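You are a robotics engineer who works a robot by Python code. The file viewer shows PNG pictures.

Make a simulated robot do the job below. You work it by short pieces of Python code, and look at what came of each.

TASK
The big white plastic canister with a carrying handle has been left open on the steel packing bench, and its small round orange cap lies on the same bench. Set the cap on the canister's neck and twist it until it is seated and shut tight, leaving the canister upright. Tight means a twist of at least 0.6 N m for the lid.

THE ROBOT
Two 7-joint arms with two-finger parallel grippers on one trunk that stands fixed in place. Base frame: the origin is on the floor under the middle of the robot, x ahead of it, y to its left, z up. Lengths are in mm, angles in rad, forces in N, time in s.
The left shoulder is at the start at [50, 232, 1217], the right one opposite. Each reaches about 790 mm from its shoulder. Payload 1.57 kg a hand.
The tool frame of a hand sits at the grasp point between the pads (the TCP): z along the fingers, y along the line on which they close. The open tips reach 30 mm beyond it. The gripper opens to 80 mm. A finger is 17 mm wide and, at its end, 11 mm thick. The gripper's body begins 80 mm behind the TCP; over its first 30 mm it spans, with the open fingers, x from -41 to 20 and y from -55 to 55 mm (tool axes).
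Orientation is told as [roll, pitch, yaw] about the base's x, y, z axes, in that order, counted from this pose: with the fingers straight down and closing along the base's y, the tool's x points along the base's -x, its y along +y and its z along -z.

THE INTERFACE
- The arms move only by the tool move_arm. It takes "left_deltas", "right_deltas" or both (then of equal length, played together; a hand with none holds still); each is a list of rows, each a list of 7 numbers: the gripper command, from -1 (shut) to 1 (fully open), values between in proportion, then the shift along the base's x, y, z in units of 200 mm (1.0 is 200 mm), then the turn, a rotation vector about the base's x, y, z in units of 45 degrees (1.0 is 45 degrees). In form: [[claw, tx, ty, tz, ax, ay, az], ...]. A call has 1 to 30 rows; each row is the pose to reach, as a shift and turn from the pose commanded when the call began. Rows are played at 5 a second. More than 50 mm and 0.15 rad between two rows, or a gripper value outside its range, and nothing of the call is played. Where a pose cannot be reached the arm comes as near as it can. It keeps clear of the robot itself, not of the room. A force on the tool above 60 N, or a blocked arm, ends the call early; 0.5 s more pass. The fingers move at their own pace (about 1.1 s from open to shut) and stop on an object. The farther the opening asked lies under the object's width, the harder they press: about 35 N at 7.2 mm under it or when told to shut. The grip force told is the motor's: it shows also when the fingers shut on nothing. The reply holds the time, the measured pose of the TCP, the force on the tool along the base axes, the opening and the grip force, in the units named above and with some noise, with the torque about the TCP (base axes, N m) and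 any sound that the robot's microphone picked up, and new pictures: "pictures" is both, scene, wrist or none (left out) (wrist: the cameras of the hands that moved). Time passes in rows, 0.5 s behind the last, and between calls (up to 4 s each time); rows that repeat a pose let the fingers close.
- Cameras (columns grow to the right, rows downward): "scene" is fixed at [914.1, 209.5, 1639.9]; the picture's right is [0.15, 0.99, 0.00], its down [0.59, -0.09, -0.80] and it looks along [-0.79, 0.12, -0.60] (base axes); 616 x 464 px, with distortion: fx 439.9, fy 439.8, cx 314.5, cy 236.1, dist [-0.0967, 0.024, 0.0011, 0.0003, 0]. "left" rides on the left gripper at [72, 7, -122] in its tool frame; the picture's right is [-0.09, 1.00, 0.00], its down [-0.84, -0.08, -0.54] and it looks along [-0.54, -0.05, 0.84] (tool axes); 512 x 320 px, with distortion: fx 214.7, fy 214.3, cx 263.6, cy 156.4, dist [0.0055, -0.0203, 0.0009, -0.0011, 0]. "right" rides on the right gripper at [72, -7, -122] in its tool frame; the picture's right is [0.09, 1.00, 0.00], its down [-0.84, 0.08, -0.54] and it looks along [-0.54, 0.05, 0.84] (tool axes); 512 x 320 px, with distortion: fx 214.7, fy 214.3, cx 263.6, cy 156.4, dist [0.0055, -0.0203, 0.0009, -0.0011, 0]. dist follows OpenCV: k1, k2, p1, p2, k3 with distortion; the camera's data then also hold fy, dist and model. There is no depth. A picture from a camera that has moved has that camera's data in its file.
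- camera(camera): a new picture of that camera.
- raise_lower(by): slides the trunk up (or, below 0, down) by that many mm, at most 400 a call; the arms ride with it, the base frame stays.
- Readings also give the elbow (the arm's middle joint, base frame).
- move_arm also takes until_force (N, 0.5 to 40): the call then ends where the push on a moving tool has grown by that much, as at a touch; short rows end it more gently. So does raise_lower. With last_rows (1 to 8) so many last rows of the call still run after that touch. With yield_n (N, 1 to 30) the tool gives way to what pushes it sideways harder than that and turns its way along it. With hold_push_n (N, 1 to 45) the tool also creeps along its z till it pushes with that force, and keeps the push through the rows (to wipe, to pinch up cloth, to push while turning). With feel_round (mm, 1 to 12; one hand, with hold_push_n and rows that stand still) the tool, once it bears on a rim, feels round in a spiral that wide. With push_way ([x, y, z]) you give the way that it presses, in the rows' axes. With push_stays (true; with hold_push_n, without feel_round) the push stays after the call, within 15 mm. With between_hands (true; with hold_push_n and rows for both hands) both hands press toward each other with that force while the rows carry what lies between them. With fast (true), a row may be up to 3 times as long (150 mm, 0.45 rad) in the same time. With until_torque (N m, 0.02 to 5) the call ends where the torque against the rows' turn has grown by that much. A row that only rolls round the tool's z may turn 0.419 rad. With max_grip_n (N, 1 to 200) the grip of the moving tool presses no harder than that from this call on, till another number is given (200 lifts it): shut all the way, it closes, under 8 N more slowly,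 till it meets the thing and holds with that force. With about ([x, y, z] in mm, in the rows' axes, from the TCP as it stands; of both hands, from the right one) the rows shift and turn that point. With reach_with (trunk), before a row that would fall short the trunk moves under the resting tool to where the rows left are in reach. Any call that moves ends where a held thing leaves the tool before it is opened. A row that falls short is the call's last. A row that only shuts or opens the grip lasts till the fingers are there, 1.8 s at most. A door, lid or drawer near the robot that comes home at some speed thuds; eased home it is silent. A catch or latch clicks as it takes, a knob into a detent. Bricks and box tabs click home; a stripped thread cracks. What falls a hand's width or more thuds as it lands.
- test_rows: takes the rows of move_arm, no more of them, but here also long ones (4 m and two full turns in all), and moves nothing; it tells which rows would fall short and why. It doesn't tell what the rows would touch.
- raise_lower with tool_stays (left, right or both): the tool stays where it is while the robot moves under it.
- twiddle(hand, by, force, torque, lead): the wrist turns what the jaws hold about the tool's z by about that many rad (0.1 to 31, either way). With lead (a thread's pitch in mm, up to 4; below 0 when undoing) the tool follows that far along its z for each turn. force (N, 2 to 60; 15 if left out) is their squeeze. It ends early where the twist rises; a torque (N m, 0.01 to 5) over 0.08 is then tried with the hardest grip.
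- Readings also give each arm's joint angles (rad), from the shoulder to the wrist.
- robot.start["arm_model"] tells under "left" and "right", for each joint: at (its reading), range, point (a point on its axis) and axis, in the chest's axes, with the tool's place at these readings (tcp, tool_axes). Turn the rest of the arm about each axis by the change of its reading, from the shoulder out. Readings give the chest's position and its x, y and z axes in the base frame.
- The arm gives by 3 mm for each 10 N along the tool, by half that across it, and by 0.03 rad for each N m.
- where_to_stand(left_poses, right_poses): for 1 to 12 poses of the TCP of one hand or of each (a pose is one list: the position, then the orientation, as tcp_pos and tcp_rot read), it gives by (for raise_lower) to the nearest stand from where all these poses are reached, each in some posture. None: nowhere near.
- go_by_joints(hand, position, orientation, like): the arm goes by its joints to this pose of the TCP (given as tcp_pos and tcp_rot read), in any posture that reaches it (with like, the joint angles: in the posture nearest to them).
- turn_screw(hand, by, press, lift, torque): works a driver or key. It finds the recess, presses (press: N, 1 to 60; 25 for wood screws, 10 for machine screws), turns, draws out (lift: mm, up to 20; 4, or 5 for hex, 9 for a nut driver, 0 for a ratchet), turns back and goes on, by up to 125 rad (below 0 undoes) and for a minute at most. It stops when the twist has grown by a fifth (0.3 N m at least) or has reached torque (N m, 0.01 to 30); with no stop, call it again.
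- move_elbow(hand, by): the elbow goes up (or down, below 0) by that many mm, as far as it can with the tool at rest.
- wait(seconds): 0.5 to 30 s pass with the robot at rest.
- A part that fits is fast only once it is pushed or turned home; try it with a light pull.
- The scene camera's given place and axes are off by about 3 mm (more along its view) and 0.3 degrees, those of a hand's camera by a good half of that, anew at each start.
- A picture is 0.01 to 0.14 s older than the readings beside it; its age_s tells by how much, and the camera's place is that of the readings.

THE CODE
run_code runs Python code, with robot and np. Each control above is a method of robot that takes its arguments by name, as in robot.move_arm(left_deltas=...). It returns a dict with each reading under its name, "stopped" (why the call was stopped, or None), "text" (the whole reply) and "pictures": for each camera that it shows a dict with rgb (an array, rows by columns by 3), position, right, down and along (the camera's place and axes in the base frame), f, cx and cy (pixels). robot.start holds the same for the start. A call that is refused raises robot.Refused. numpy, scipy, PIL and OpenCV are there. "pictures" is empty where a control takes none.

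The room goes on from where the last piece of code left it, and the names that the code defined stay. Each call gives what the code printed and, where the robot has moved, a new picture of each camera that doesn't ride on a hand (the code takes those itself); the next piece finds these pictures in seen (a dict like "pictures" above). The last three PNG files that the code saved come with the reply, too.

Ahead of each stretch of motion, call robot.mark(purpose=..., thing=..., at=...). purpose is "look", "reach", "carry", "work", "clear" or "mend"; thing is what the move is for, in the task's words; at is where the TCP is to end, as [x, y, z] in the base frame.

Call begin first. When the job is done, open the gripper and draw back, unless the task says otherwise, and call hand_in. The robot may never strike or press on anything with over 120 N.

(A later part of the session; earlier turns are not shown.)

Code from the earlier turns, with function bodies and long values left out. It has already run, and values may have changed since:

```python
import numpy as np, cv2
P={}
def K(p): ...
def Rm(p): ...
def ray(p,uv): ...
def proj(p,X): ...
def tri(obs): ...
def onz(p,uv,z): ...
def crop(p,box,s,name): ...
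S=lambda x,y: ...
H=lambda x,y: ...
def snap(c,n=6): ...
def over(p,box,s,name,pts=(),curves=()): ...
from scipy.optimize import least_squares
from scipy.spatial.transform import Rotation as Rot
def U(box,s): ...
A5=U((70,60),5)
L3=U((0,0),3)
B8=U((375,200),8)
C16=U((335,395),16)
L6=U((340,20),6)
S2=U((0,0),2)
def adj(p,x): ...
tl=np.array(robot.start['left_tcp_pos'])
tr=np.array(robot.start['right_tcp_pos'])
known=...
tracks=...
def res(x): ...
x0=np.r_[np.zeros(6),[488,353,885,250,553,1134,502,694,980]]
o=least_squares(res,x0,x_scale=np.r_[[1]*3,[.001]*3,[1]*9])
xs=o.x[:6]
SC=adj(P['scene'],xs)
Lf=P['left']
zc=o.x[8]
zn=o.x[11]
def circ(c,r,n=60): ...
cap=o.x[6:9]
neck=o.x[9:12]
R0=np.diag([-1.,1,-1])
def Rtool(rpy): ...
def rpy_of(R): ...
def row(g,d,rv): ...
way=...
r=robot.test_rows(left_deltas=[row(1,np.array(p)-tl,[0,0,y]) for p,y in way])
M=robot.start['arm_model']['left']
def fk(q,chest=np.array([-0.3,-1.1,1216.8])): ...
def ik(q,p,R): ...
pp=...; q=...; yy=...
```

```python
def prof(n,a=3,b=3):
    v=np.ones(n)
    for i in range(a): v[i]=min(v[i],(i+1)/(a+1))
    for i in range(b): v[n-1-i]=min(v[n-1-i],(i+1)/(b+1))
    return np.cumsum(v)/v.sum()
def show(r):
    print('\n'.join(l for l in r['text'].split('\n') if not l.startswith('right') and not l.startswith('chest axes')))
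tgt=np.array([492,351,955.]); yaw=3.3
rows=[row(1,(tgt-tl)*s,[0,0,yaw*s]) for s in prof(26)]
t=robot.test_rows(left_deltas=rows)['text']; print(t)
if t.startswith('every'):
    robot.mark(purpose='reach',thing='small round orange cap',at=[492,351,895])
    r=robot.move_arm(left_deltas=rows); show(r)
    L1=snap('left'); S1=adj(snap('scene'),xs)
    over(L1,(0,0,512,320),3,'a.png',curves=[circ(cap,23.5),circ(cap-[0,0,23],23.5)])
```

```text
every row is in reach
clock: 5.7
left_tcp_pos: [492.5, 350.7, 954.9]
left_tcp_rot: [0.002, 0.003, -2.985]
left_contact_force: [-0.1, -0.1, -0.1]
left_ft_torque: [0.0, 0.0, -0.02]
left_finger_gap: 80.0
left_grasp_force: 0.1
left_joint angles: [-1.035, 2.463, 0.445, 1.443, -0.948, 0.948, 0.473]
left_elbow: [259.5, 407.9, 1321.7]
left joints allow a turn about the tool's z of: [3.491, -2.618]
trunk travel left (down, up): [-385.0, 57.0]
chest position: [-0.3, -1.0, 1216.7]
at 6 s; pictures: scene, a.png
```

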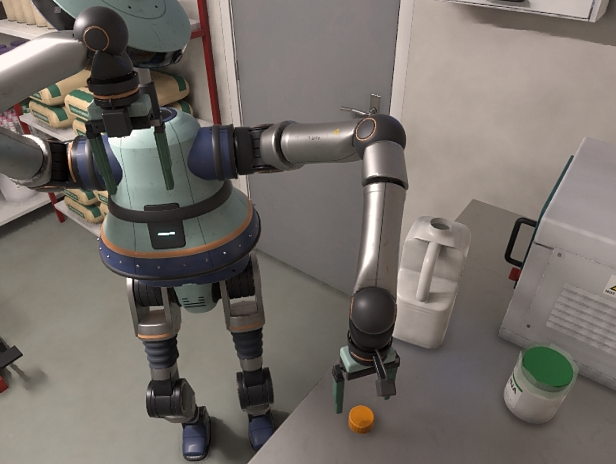

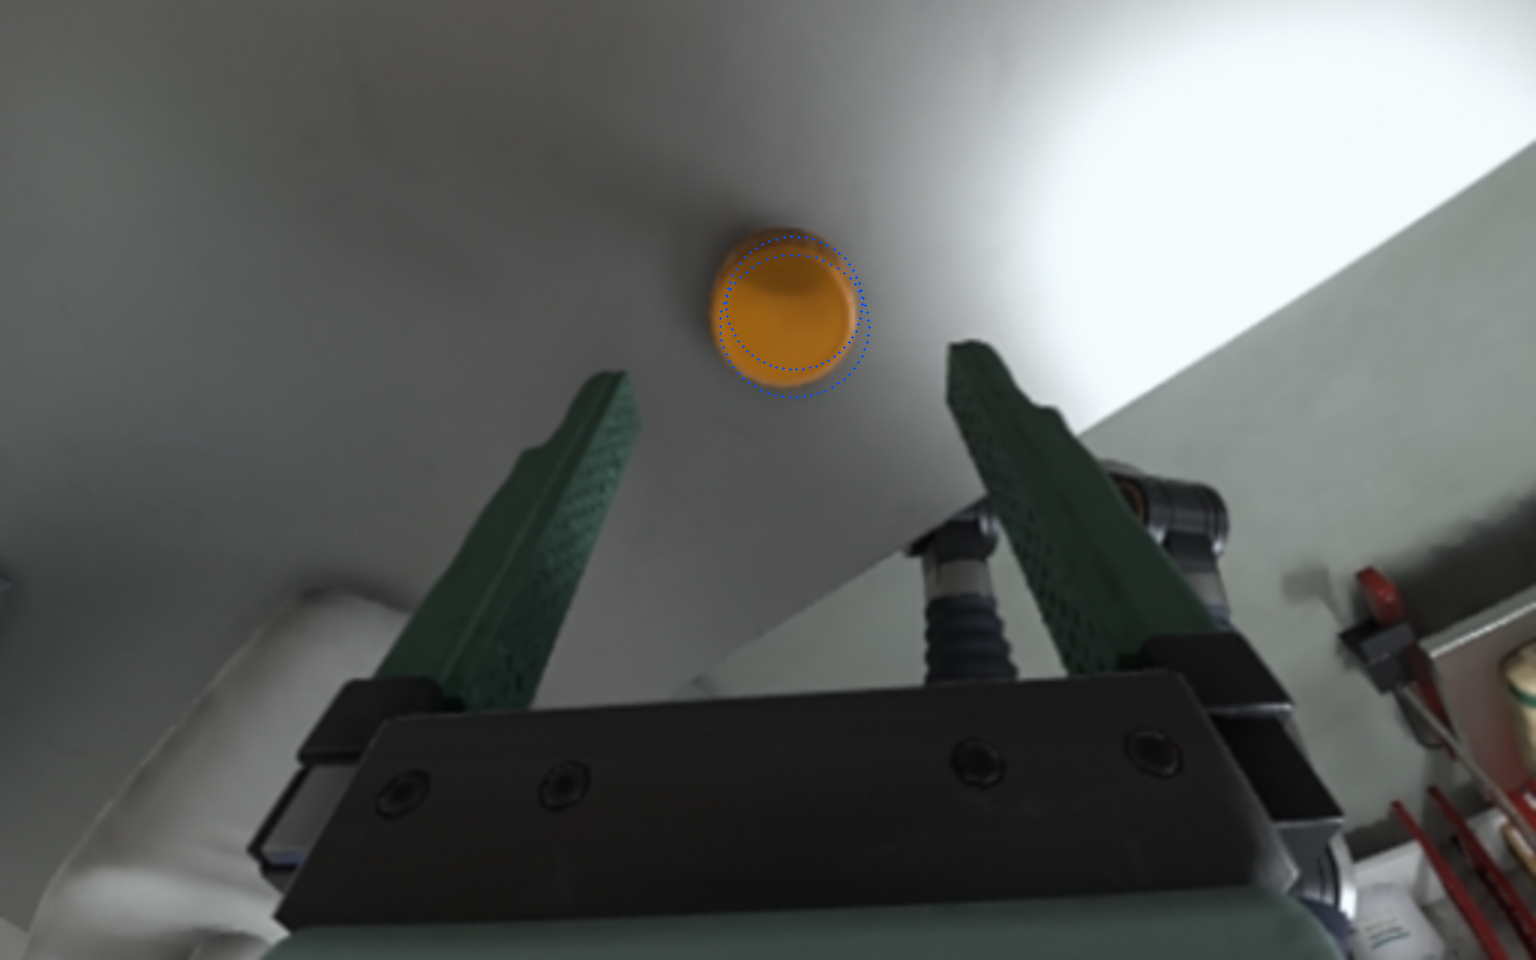

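```python
from scipy.spatial import ConvexHull
from scipy.ndimage import map_coordinates
def cap_edge(p,c,R,n=72):
    im=p['rgb'].astype(float); s=(im[...,0]-im[...,2])
    out=[]
    for a in np.linspace(0,2*np.pi,n,endpoint=False):
        rr=np.arange(R*0.6,R*1.5,0.1); d=np.array([np.cos(a),np.sin(a)]); uv=np.array(c)+rr[:,None]*d
        v=map_coordinates(s,[uv[:,1],uv[:,0]],order=3); sat=v/(map_coordinates(im[...,0],[uv[:,1],uv[:,0]],order=3)+5)
        k=np.where(sat>0.38)[0]
        if len(k)==0: continue
        k=k[-1]; g=-np.gradient(v); lo=max(k-12,0); j=lo+np.argmax(g[lo:k+12]); out.append(uv[j])
    return np.array(out)
def sil(p,c,r,h,E,ax=None):
    X=np.r_[circ(c,r-1.2,90),circ(c-np.array([0,0,1.5]),r,90),circ(c-np.array([0,0,h]),r,90)]
    eq=ConvexHull(proj(p,X)).equations
    return (E@eq[:,:2].T+eq[:,2]).max(1)
def adjh(p,x):
    R=Rm(p).T; return adj(p,np.r_[R@x[:3],R@x[3:6]])
E={'s':cap_edge(P['scene'],C16(420,390),13),'l0':cap_edge(P['left'],L3(932,496),7.5),'r0':cap_edge(P['right'],H(742,288),9),'l1':cap_edge(L1,L3(785,308),25)}
def res(x):
    s=adj(P['scene'],x[:6]); l0=adjh(P['left'],x[6:12]); l1=adjh(L1,x[6:12]); r0=adjh(P['right'],x[12:18])
    r=list(x[:3]/4)+list(x[3:6]/0.005)+list(x[6:9]/1.0)+list(x[9:12]/.003)+list(x[12:15]/1.7)+list(x[15:18]/.003)
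    for X,uv in known: r+=list((proj(s,X)[0]-uv)/0.8)
    for p,k in ((s,'s'),(l0,'l0'),(r0,'r0'),(l1,'l1')): r+=list(sil(p,x[18:21],x[27],x[28],E[k])/1.5)
    for i,t in enumerate(tracks[1:]):
        for c,uv in t.items(): r+=list((proj(s if c=='scene' else l0,x[21+3*i:24+3*i])[0]-uv)/0.7)
    return r
x0=np.r_[xs,np.zeros(12),cap,neck,[505,690,974],23.5,23]
o=least_squares(res,x0,x_scale=np.r_[([1]*3+[.001]*3)*3,[1]*11],diff_step=None); np.set_printoptions(suppress=True); print(o.x.round(4))
print(np.sqrt(np.diag(np.linalg.inv(o.jac.T@o.jac))).round(3))
X1=o.x; xs=X1[:6]; xl=X1[6:12]; cap=X1[18:21]; neck=X1[21:24]; cr,ch=X1[27:29]
over(adjh(L1,xl),(225,65,300,140),12,'a.png',curves=[circ(cap,cr-1),circ(cap-[0,0,ch],cr)])
S1r=snap('scene'); T=np.array(r['left_tcp_pos']);Rt=Rtool(r['left_tcp_rot'])
over(adj(S1r,xs),(320,360,410,445),11,'b.png',pts=[T+Rt@[0,sy*44.5,29.5] for sy in (-1,1)],curves=[circ(cap,cr-1),circ(cap-[0,0,ch],cr)])
```

```text
[   1.8952   -3.836    -3.8705   -0.0035   -0.0064    0.0007    0.8475
    0.586     0.226    -0.0029    0.0042    0.0002   -0.0969   -0.3001
   -0.1617    0.0006   -0.       -0.0003  494.6341  352.9667  883.28
  253.6214  552.9946 1131.2509  507.3323  693.5575  976.135    22.8612
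   21.714 ]
[2.371 2.762 2.066 0.002 0.003 0.003 0.799 0.865 0.917 0.002 0.002 0.003
 1.455 1.434 1.631 0.002 0.002 0.003 0.593 0.542 2.361 1.257 1.609 1.915
 1.62  2.302 2.966 0.331 1.69 ]
at 6 s; pictures: a.png, b.png
```

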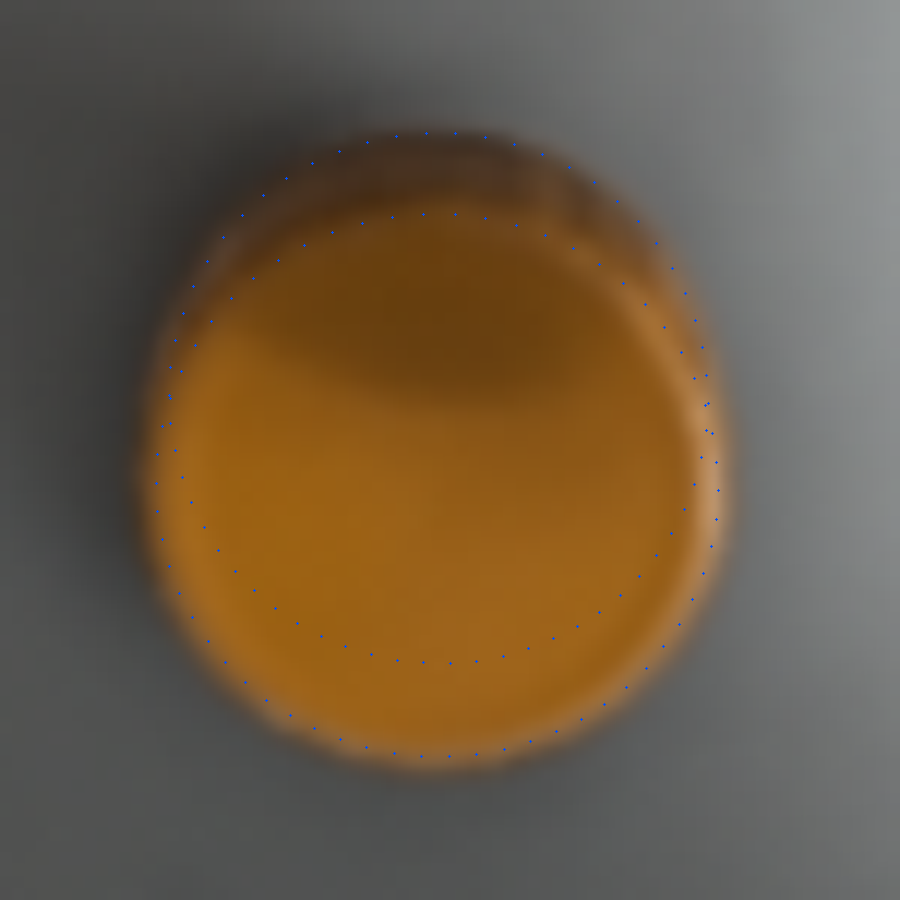

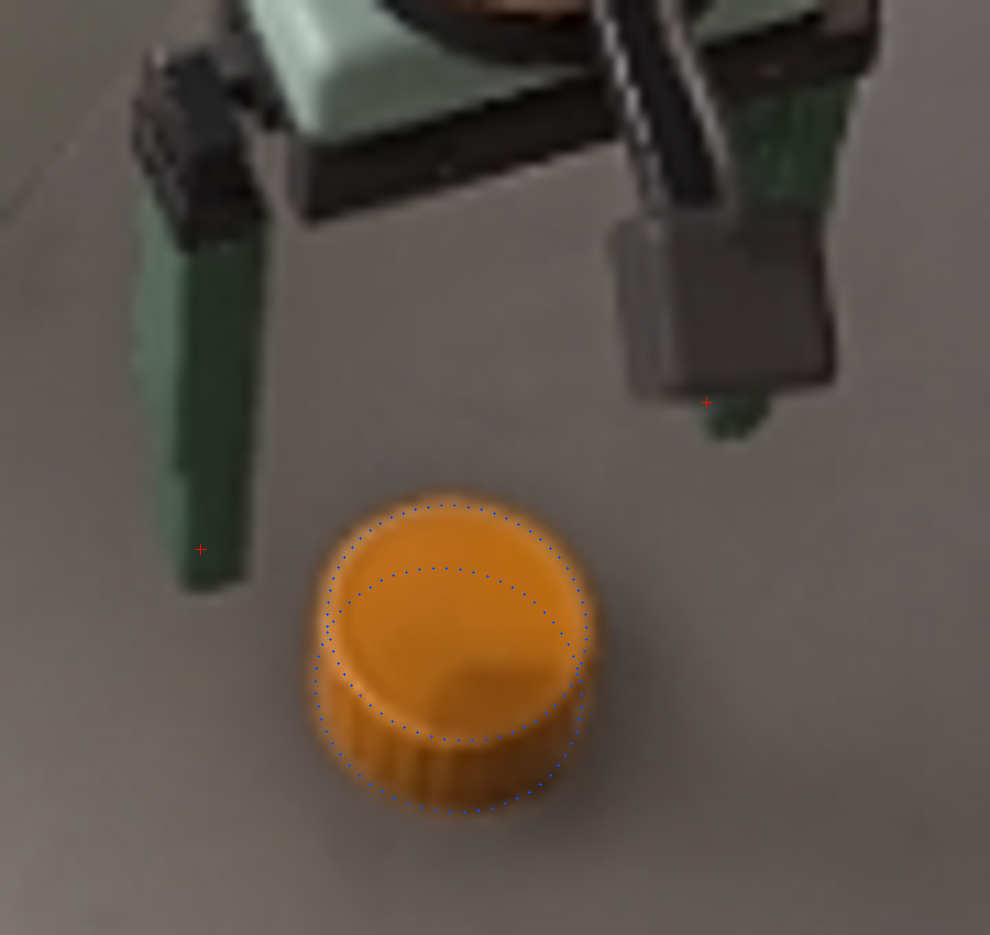

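```python
B11=U((320,360),11)
known=known[:4]+[(T+Rt@[0,44.5,29.5],B11(211,562)),(T+Rt@[0,-44.5,29.5],B11(729,411))]
o=least_squares(res,X1,x_scale=np.r_[([1]*3+[.001]*3)*3,[1]*11]); print(o.x.round(4)); print(np.round(o.fun[:30],1),np.round(o.fun[-8:],1))
print(np.sqrt(np.diag(np.linalg.inv(o.jac.T@o.jac))).round(3))
X1=o.x; xs=X1[:6]; xl=X1[6:12]; cap=X1[18:21]; neck=X1[21:24]; cr,ch=X1[27:29]
pts=[T+Rt@[dx,sy*40,30] for sy in (-1,1) for dx in (-8.5,0,8.5)]
over(adjh(L1,xl),(180,100,350,160),8,'a.png',pts)
over(L1,(180,100,350,160),8,'b.png',pts)
```

```text
[   0.4324   -4.5234   -4.9123   -0.0032   -0.0059    0.0004    1.4627
    1.2239    0.5642   -0.0031    0.0034    0.0003   -0.0163   -0.1394
   -0.1607    0.0003    0.0001   -0.0001  494.3285  352.436   884.8055
  253.9267  551.8511 1132.3102  506.9327  691.7911  977.5188   22.7181
   21.7265]
[ 0.1 -1.1 -1.2 -0.6 -1.2  0.1  1.5  1.2  0.6 -1.   1.1  0.1 -0.  -0.1
 -0.1  0.1  0.  -0.   0.9  0.1 -1.2  0.1  1.3  0.2 -0.8 -0.  -0.7 -0.7
 -2.  -0.4] [ 0.4 -0.4 -0.3 -0.1  0.2 -0.1 -0.2 -0.1]
[2.211 2.725 2.008 0.002 0.003 0.003 0.756 0.771 0.907 0.002 0.002 0.003
 1.445 1.419 1.63  0.002 0.002 0.003 0.579 0.501 1.972 1.247 1.472 1.704
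 1.573 2.121 2.65  0.312 1.681]
at 6 s; pictures: a.png, b.png
```

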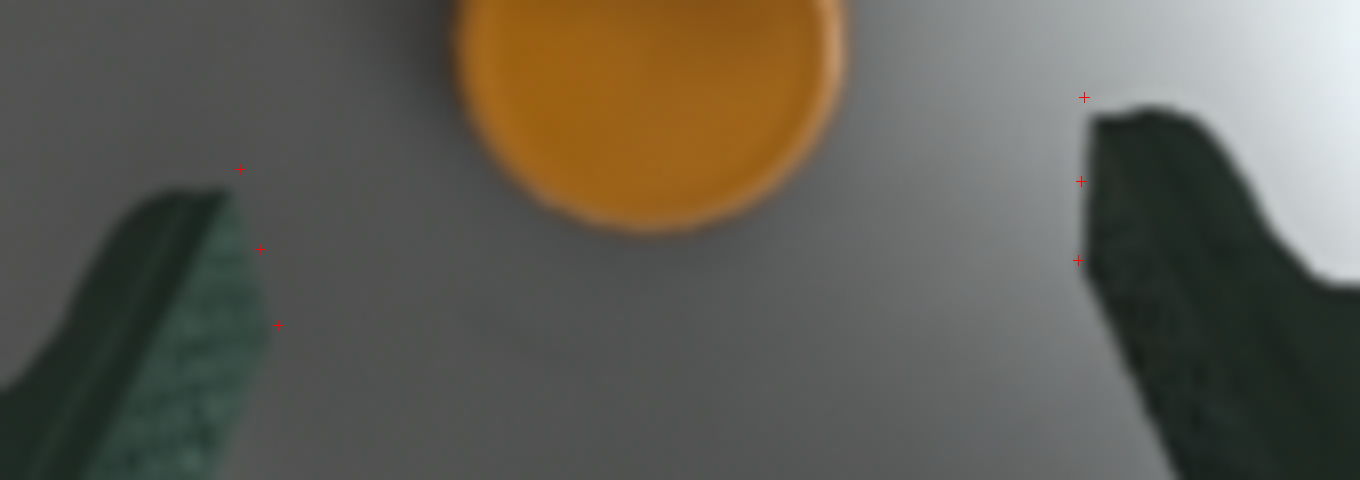

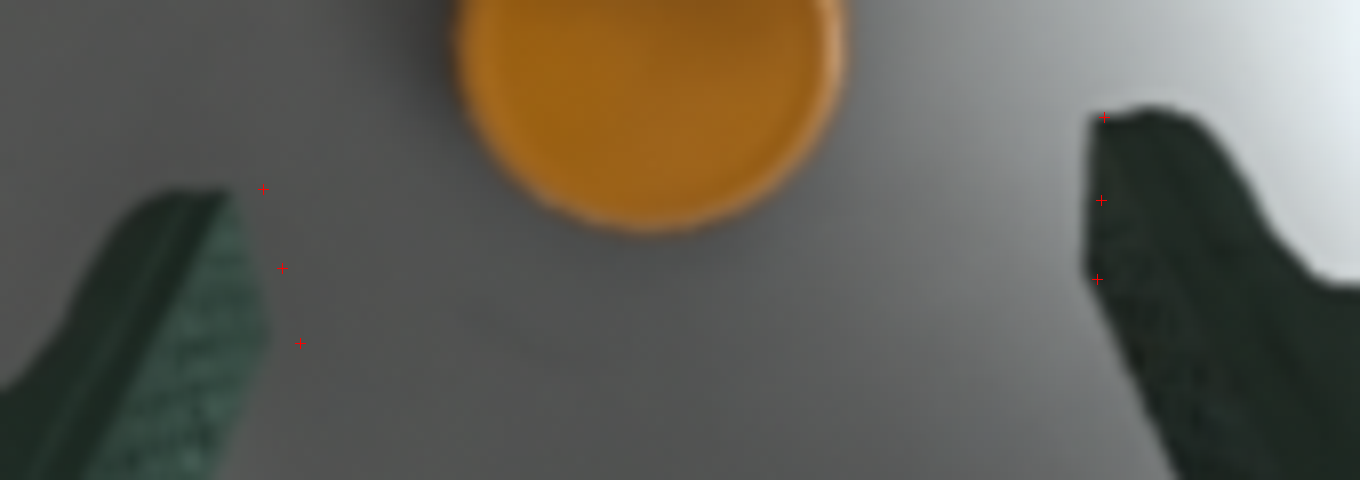

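```python
d=np.array([2.0,1.8,-58.5])
rows=[row(1-0.55*s,d*np.array([min(1,2*s),min(1,2*s),s]),[0,0,0]) for s in prof(6,1,3)]
r=robot.move_arm(left_deltas=rows); show(r)
L2=snap('left'); S2r=snap('scene'); r2=r
over(adjh(L2,xl),(180,70,350,200),7,'a.png',curves=[circ(cap,cr-1),circ(cap-[0,0,ch],cr)])
over(adj(S2r,xs),(320,375,410,460),11,'b.png')
```

```text
clock: 7.4
left_tcp_pos: [494.9, 354.3, 898.7]
left_tcp_rot: [0.0, 0.001, -2.985]
left_contact_force: [-0.4, 0.4, -0.2]
left_ft_torque: [-0.02, 0.01, -0.03]
left_finger_gap: 58.9
left_grasp_force: 0.0
left_joint angles: [-1.161, 2.552, 0.351, 1.37, -0.826, 0.792, 0.396]
left_elbow: [283.3, 389.4, 1299.2]
left joints allow a turn about the tool's z of: [3.316, -2.618]
trunk travel left (down, up): [-385.0, 57.0]
chest position: [-0.3, -1.1, 1217.1]
at 7 s; pictures: scene, a.png, b.png
```

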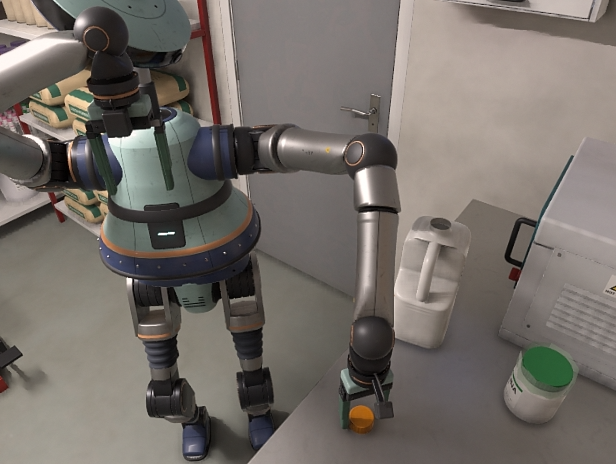

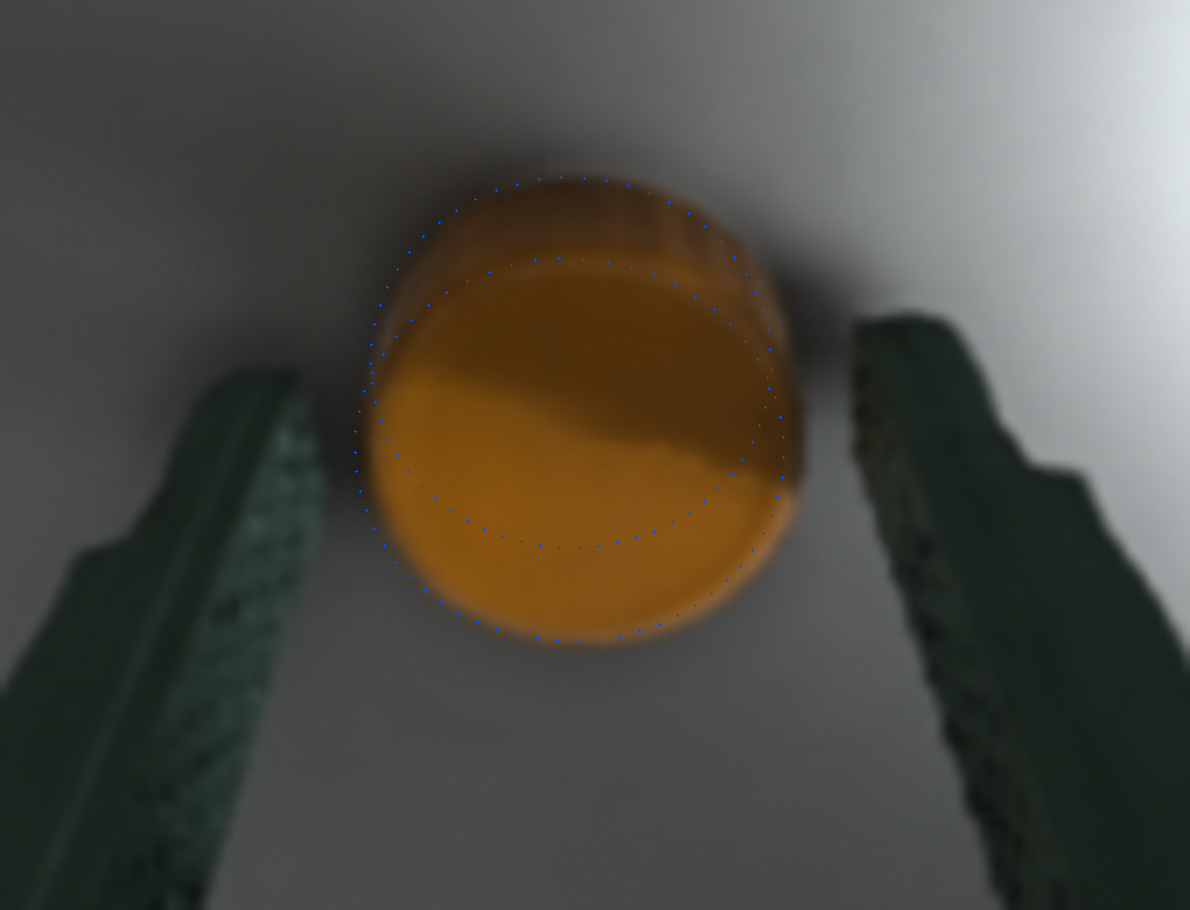

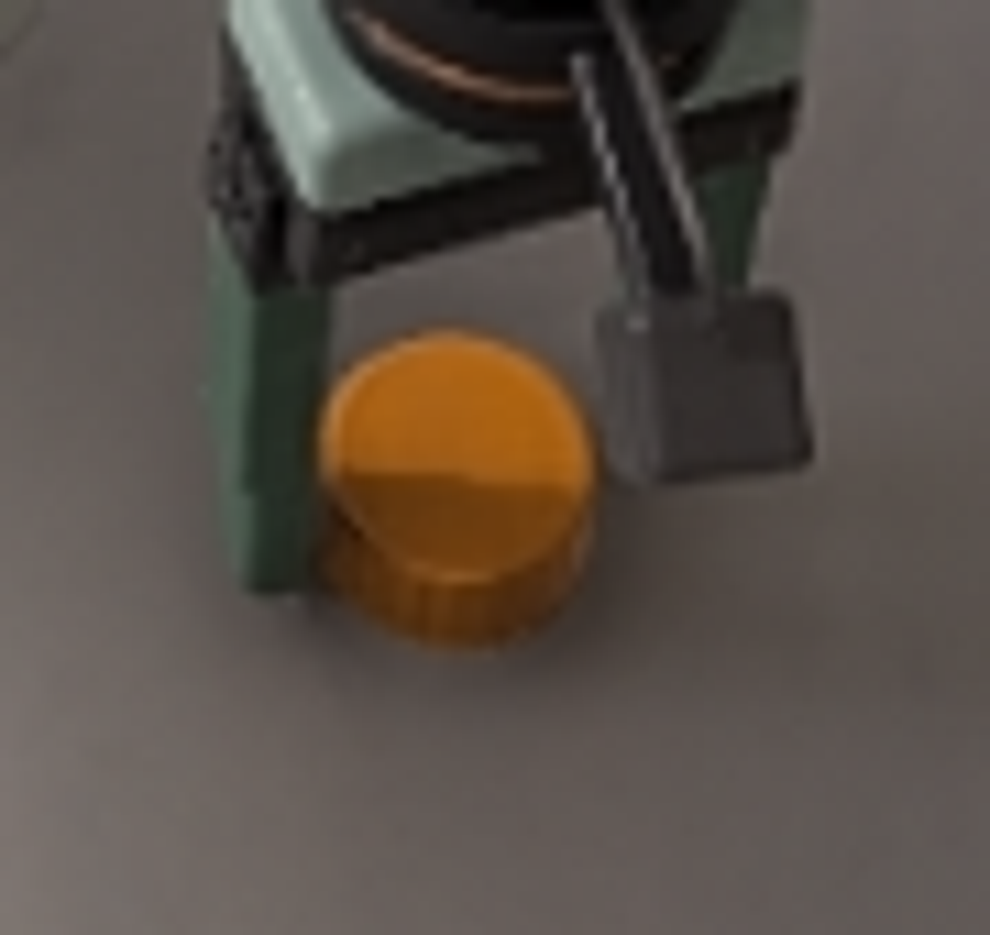

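```python
Rc0=Rtool(robot.start['left_tcp_rot']).T@Rm(P['left']).T
def toolcam(p):
    q=dict(p); q['position']=np.array([72,7,-122.3])*[-1,1,-1]; R=R0@Rc0
    q['right'],q['down'],q['along']=R.T; return q   # frame: TCP origin, yaw 0, z up
def tcp_of(p):
    Rt=Rm(p).T@Rc0.T; return p['position']-Rt@[72,7,-122.3],rpy_of(Rt)
print(tcp_of(P['left']),tcp_of(L1),tcp_of(L2),L2['sd'])
print(robot.camera(camera='left')['text'])
E2=cap_edge(L2,U((180,70),7)(587,415),32)
for rad in (22.5,22.8,23.2):
    o=least_squares(lambda x:sil(adjh(toolcam(L2),xl),x[:3],rad,x[3],E2),[0,0,-14,22],loss='soft_l1',f_scale=.4); print(rad,o.x.round(2),o.fun.std())
    o=least_squares(lambda x:sil(adjh(toolcam(L1),xl),x[:3],rad,x[3],E['l1']),[0,0,-70,22],loss='soft_l1',f_scale=.4); print('  L1',o.x.round(2),o.fun.std())
```

```text
(array([ 161.29886582,  233.13366401, 1303.0776562 ]), array([ 0.   ,  0.   , -0.001])) (array([492.87935369, 352.35750413, 954.68526949]), array([ 0.00085017,  0.00400933, -2.98502233])) (array([494.40158663, 352.79514092, 898.17195133]), array([ 0.00072767,  0.00159227, -2.98315786])) [0. 0. 0.]
taken
22.5 [  1.14   1.89 -14.21  24.78] 0.4451141065333478
  L1 [ -1.59   0.05 -68.35  22.88] 0.2780549490934017
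22.8 [  2.1    1.8  -16.06  25.09] 0.4451141128885877
  L1 [ -0.68  -0.06 -70.92  23.16] 0.27805489708302733
23.2 [  3.37   1.69 -18.51  25.5 ] 0.44511408779042083
  L1 [  0.55  -0.21 -74.33  23.54] 0.27805494073968345
at 7 s; pictures: none, as the robot has not moved
```

```python
d=[-0.6,-1.5,-2.0]
r=robot.move_arm(left_deltas=[row(0.33,d,[0,0,0]),row(-1,d,[0,0,0])]); show(r); r3=r
L3p=snap('left'); print(tcp_of(L3p))
over(L3p,(180,70,350,200),7,'a.png')
E3=cap_edge(L3p,U((180,70),7)(577,415),32)
for rad in (22.5,22.8,23.2):
    o=least_squares(lambda x:sil(adjh(toolcam(L3p),xl),x[:3],rad,x[3],E3),[0,0,-14,22],loss='soft_l1',f_scale=.4); print(rad,o.x.round(2),o.fun.std())
```

```text
clock: 8.7
left_tcp_pos: [493.7, 352.4, 896.1]
left_tcp_rot: [0.0, 0.001, -2.985]
left_contact_force: [0.0, 0.4, -0.2]
left_ft_torque: [0.04, 0.0, -0.01]
left_finger_gap: 46.5
left_grasp_force: 34.6
left_joint angles: [-1.164, 2.555, 0.349, 1.377, -0.829, 0.782, 0.405]
left_elbow: [285.2, 388.7, 1298.6]
left joints allow a turn about the tool's z of: [3.316, -2.618]
trunk travel left (down, up): [-385.0, 57.0]
chest position: [-0.3, -1.1, 1217.1]
(array([493.13173407, 352.8279227 , 894.74544231]), array([ 0.00016304,  0.00198378, -2.98535047]))
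22.5 [ -0.67   1.42 -11.36  24.24] 0.48888267777905065
22.8 [  0.26   1.32 -13.17  24.54] 0.488882706646317
23.2 [  1.5    1.2  -15.57  24.94] 0.4888827445008518
at 9 s; pictures: scene, a.png
```

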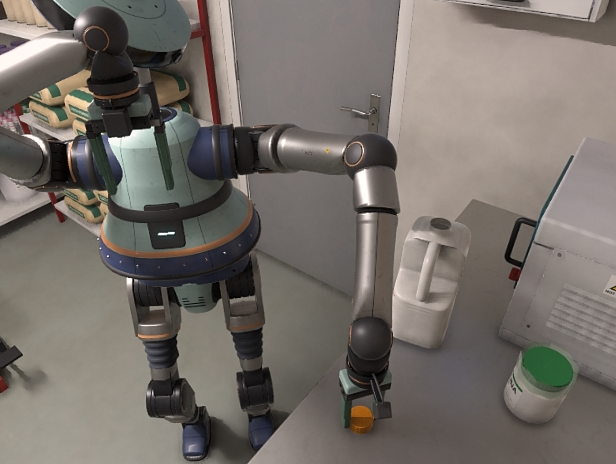

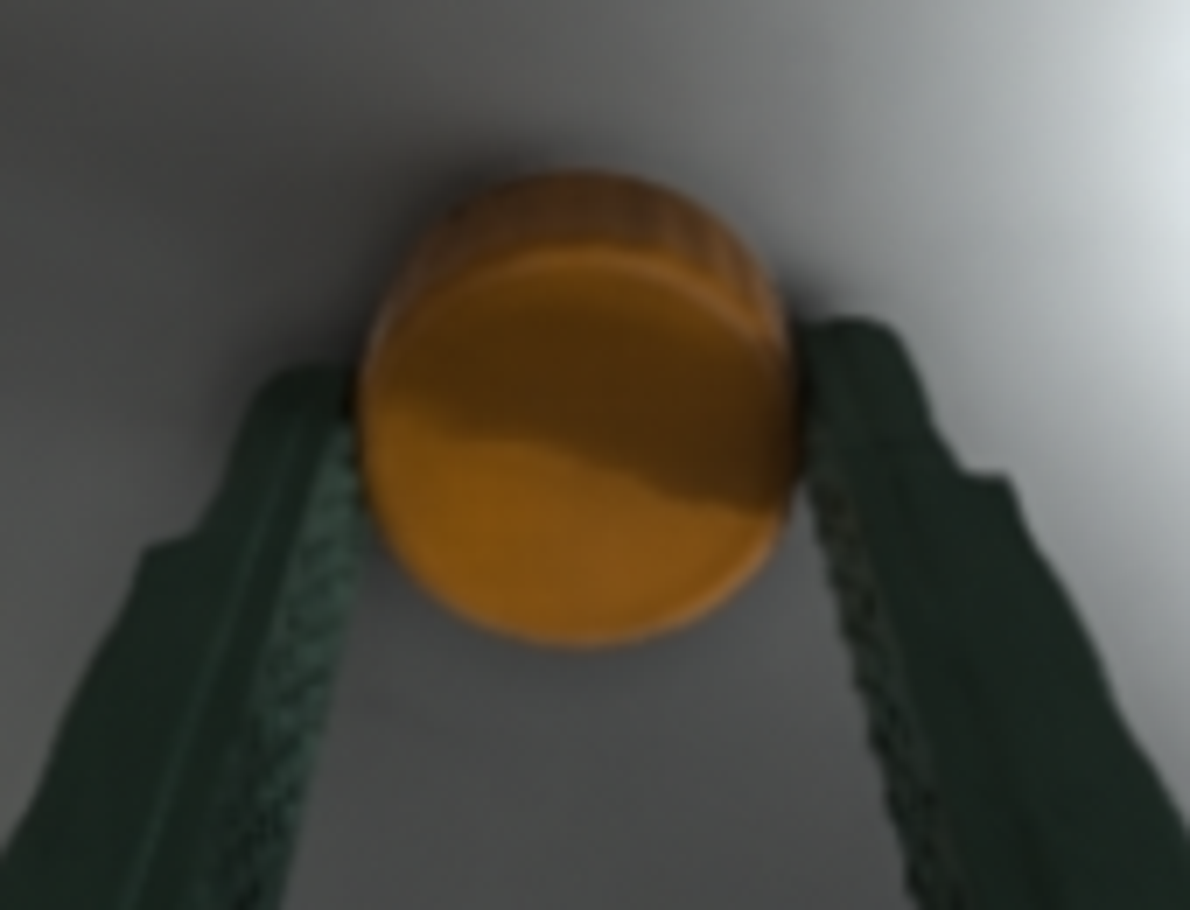

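```python
def bez(Ps,s):
    Ps=[np.array(p,float) for p in Ps]
    while len(Ps)>1: Ps=[(1-s)*a+s*b for a,b in zip(Ps,Ps[1:])]
    return Ps[0]
p0=np.array([493.4,352,895.])
Ps=[p0,(490,352,1100),(430,490,1215),(299,546,1193)]
rows=[row(-1,bez(Ps,s)-p0,[0,0,2.9*s]) for s in prof(23)]
t=robot.test_rows(left_deltas=rows)['text']; print(t)
if t.startswith('every'):
    robot.mark(purpose='carry',thing="orange cap to the canister's neck",at=[254,552,1160])
    r=robot.move_arm(left_deltas=rows); show(r); r4=r
    L4=snap('left'); S4=snap('scene'); print(tcp_of(L4))
    over(adjh(L4,xl),(130,0,400,200),5,'a.png',curves=[circ(neck,20)])
    over(adj(S4,xs),(380,160,500,290),8,'b.png',curves=[circ(neck,20,30)])
```

```text
every row is in reach
clock: 13.7
left_tcp_pos: [300.0, 544.8, 1193.3]
left_tcp_rot: [-0.003, -0.004, -0.085]
left_contact_force: [-0.3, 0.3, -0.8]
left_ft_torque: [0.04, -0.02, 0.0]
left_finger_gap: 46.5
left_grasp_force: 34.6
left_joint angles: [0.192, 2.337, -0.405, 1.553, -0.813, 1.478, 2.765]
left_elbow: [27.3, 449.0, 1417.0]
left joints allow a turn about the tool's z of: [5.934, -0.349]
trunk travel left (down, up): [-385.0, 57.0]
chest position: [-0.5, -1.1, 1216.8]
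(array([ 297.21070478,  544.4836066 , 1193.27187122]), array([-0.0022096 , -0.00097136, -0.08714684]))
at 14 s; pictures: scene, a.png, b.png
```

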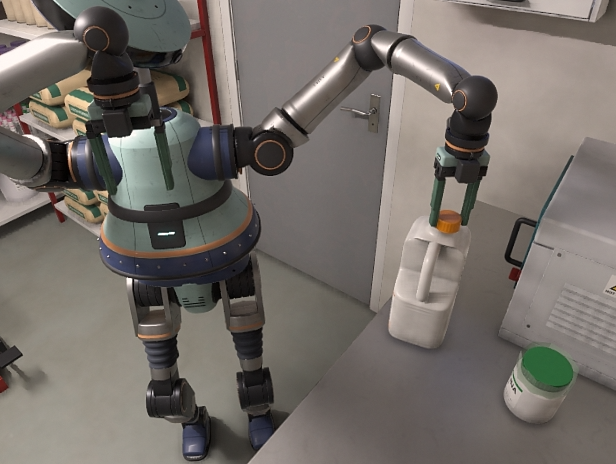

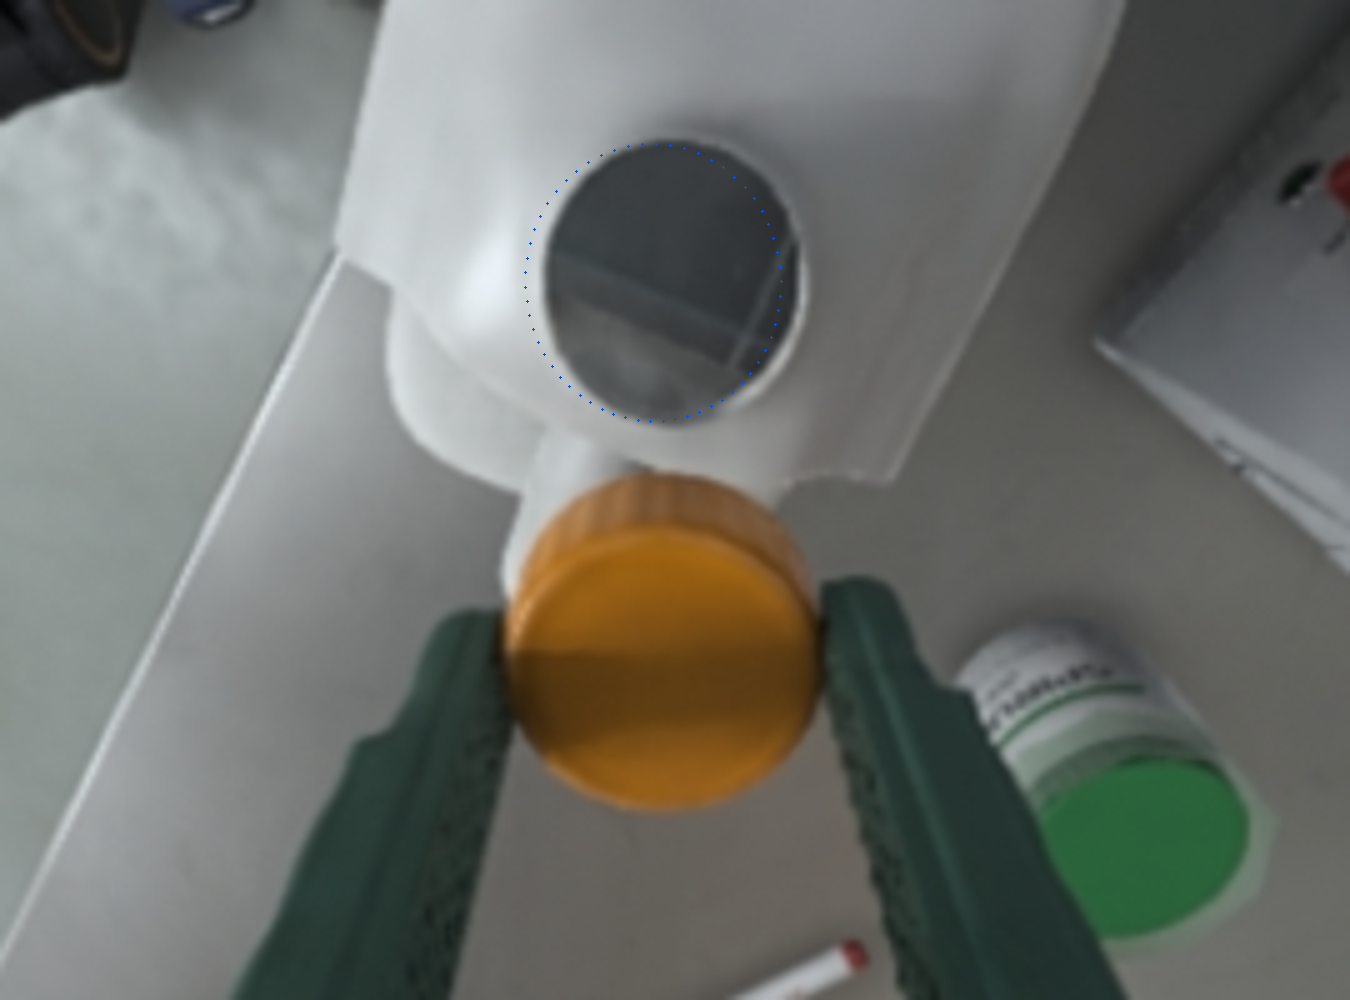

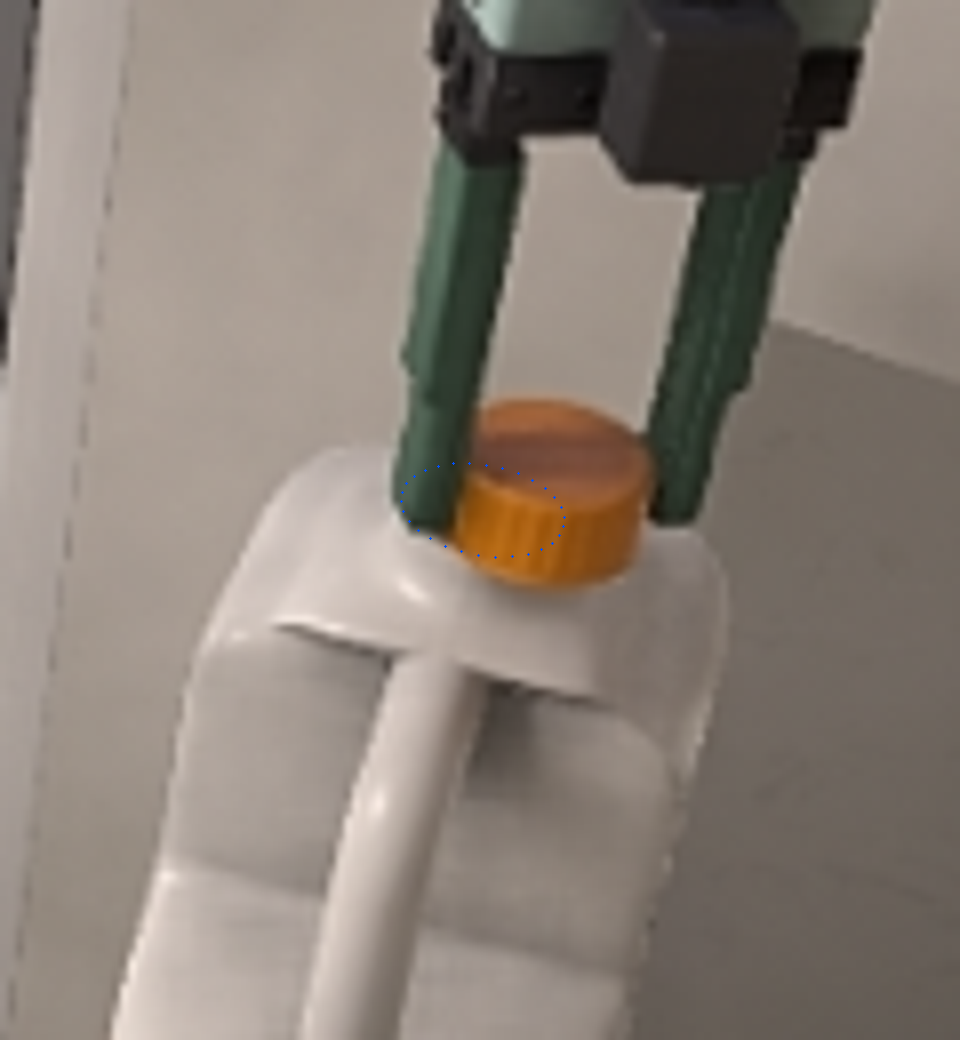

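```python
A=U((130,0),5)
g=L4['rgb'].astype(float).mean(2); c=np.array(A(672,283)); En=[]
for a in np.linspace(0,2*np.pi,72,endpoint=False):
    rr=np.arange(20,34,0.1); uv=c+rr[:,None]*[np.cos(a),np.sin(a)]
    v=map_coordinates(g,[uv[:,1],uv[:,0]],order=3); En.append(uv[np.argmax(np.gradient(v))])
En=np.array(En)
def cres(p,c,rad,E):
    eq=ConvexHull(proj(p,circ(c,rad,180))).equations; return (E@eq[:,:2].T+eq[:,2]).max(1)
tc=adjh(toolcam(L4),xl)
E4=cap_edge(L4,A(664,642),32)
for rad in (22.5,22.8,23.2):
    o=least_squares(lambda x:sil(tc,x[:3],rad,x[3],E4),[0,0,-14,22],loss='soft_l1',f_scale=.4); print('cap',rad,o.x.round(2),o.fun.std())
for z in (-58,-61,-64):
    o=least_squares(lambda x:cres(tc,[x[0],x[1],z],x[2],En),[-45,3,20],loss='soft_l1',f_scale=.3); print('neck',z,o.x.round(2),o.fun.std(), Rot.from_euler('xyz',[-.002,-.002,-.085]).apply([o.x[0],o.x[1],z]).round(1))
    if z==-61: over(tc,(225,15,305,100),12,'a.png',curves=[circ([o.x[0],o.x[1],z],o.x[2])])
T=np.array([298.7,545,1193.2])
over(adj(S4,xs),(420,195,480,245),16,'b.png',curves=[circ(T-[0,0,13],22.3),circ(T-[0,0,36],23.2)])
```

```text
cap 22.5 [ -1.61   1.28 -10.1   21.99] 0.4175740603824777
cap 22.8 [ -0.69   1.19 -11.88  22.26] 0.4175740351666969
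cap 23.2 [  0.53   1.06 -14.27  22.63] 0.4175740721722273
neck -58 [-44.23   6.57  19.94] 0.6354924376082235 [-43.4  10.2 -58.1]
neck -61 [-43.8    6.54  20.27] 0.635492436537269 [-43.   10.1 -61.1]
neck -64 [-43.36   6.51  20.6 ] 0.6354924314968057 [-42.5  10.  -64.1]
at 14 s; pictures: a.png, b.png
```

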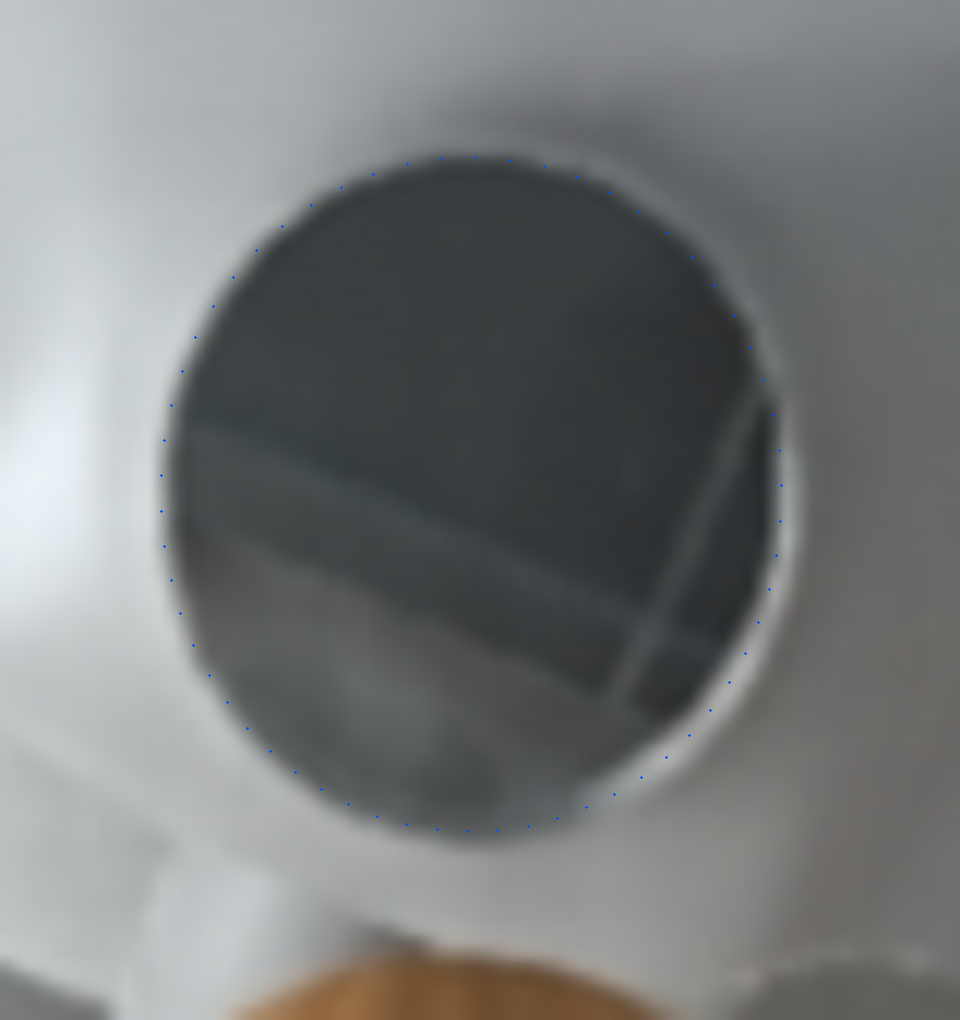

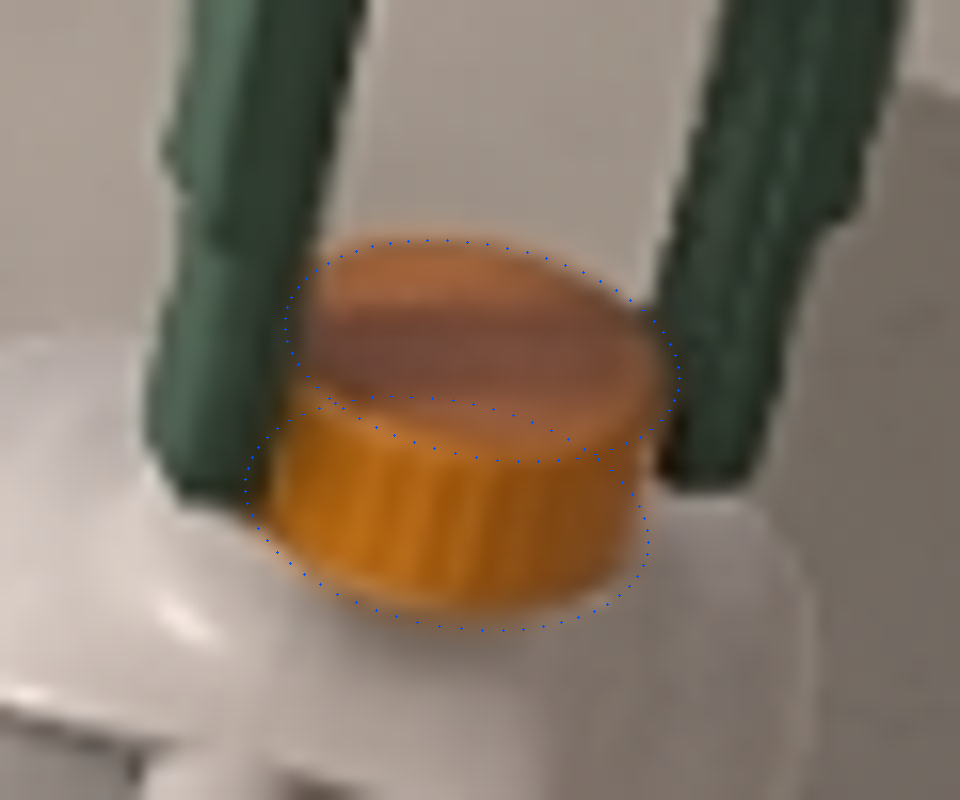

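```python
rows=[row(-1,[-43.0*s,9.1*s,-18*s*s],[0.002*s,0.002*s,0]) for s in prof(5,2,2)]
r=robot.move_arm(left_deltas=rows); show(r); r5=r
L5=snap('left'); S5=snap('scene'); print(tcp_of(L5))
tc=adjh(toolcam(L5),xl)
over(tc,(205,60,325,175),9,'a.png',curves=[circ([-0.2,1.1,-43],20.3)])
over(adj(S5,xs),(410,190,475,250),16,'b.png')
```

```text
clock: 15.0
left_tcp_pos: [257.8, 553.7, 1178.2]
left_tcp_rot: [0.0, 0.001, -0.09]
left_contact_force: [2.0, -0.9, 6.3]
left_ft_torque: [0.02, 0.05, -0.01]
left_finger_gap: 46.5
left_grasp_force: 34.8
left_joint angles: [0.365, 2.36, -0.583, 1.663, -0.852, 1.443, 2.723]
left_elbow: [-7.4, 443.4, 1413.4]
left joints allow a turn about the tool's z of: [5.934, -0.349]
trunk travel left (down, up): [-385.0, 57.0]
chest position: [-0.4, -1.6, 1216.9]
(array([ 257.2790288 ,  553.73462726, 1176.737991  ]), array([ 0.00194952,  0.00053555, -0.08669413]))
at 15 s; pictures: scene, a.png, b.png
```

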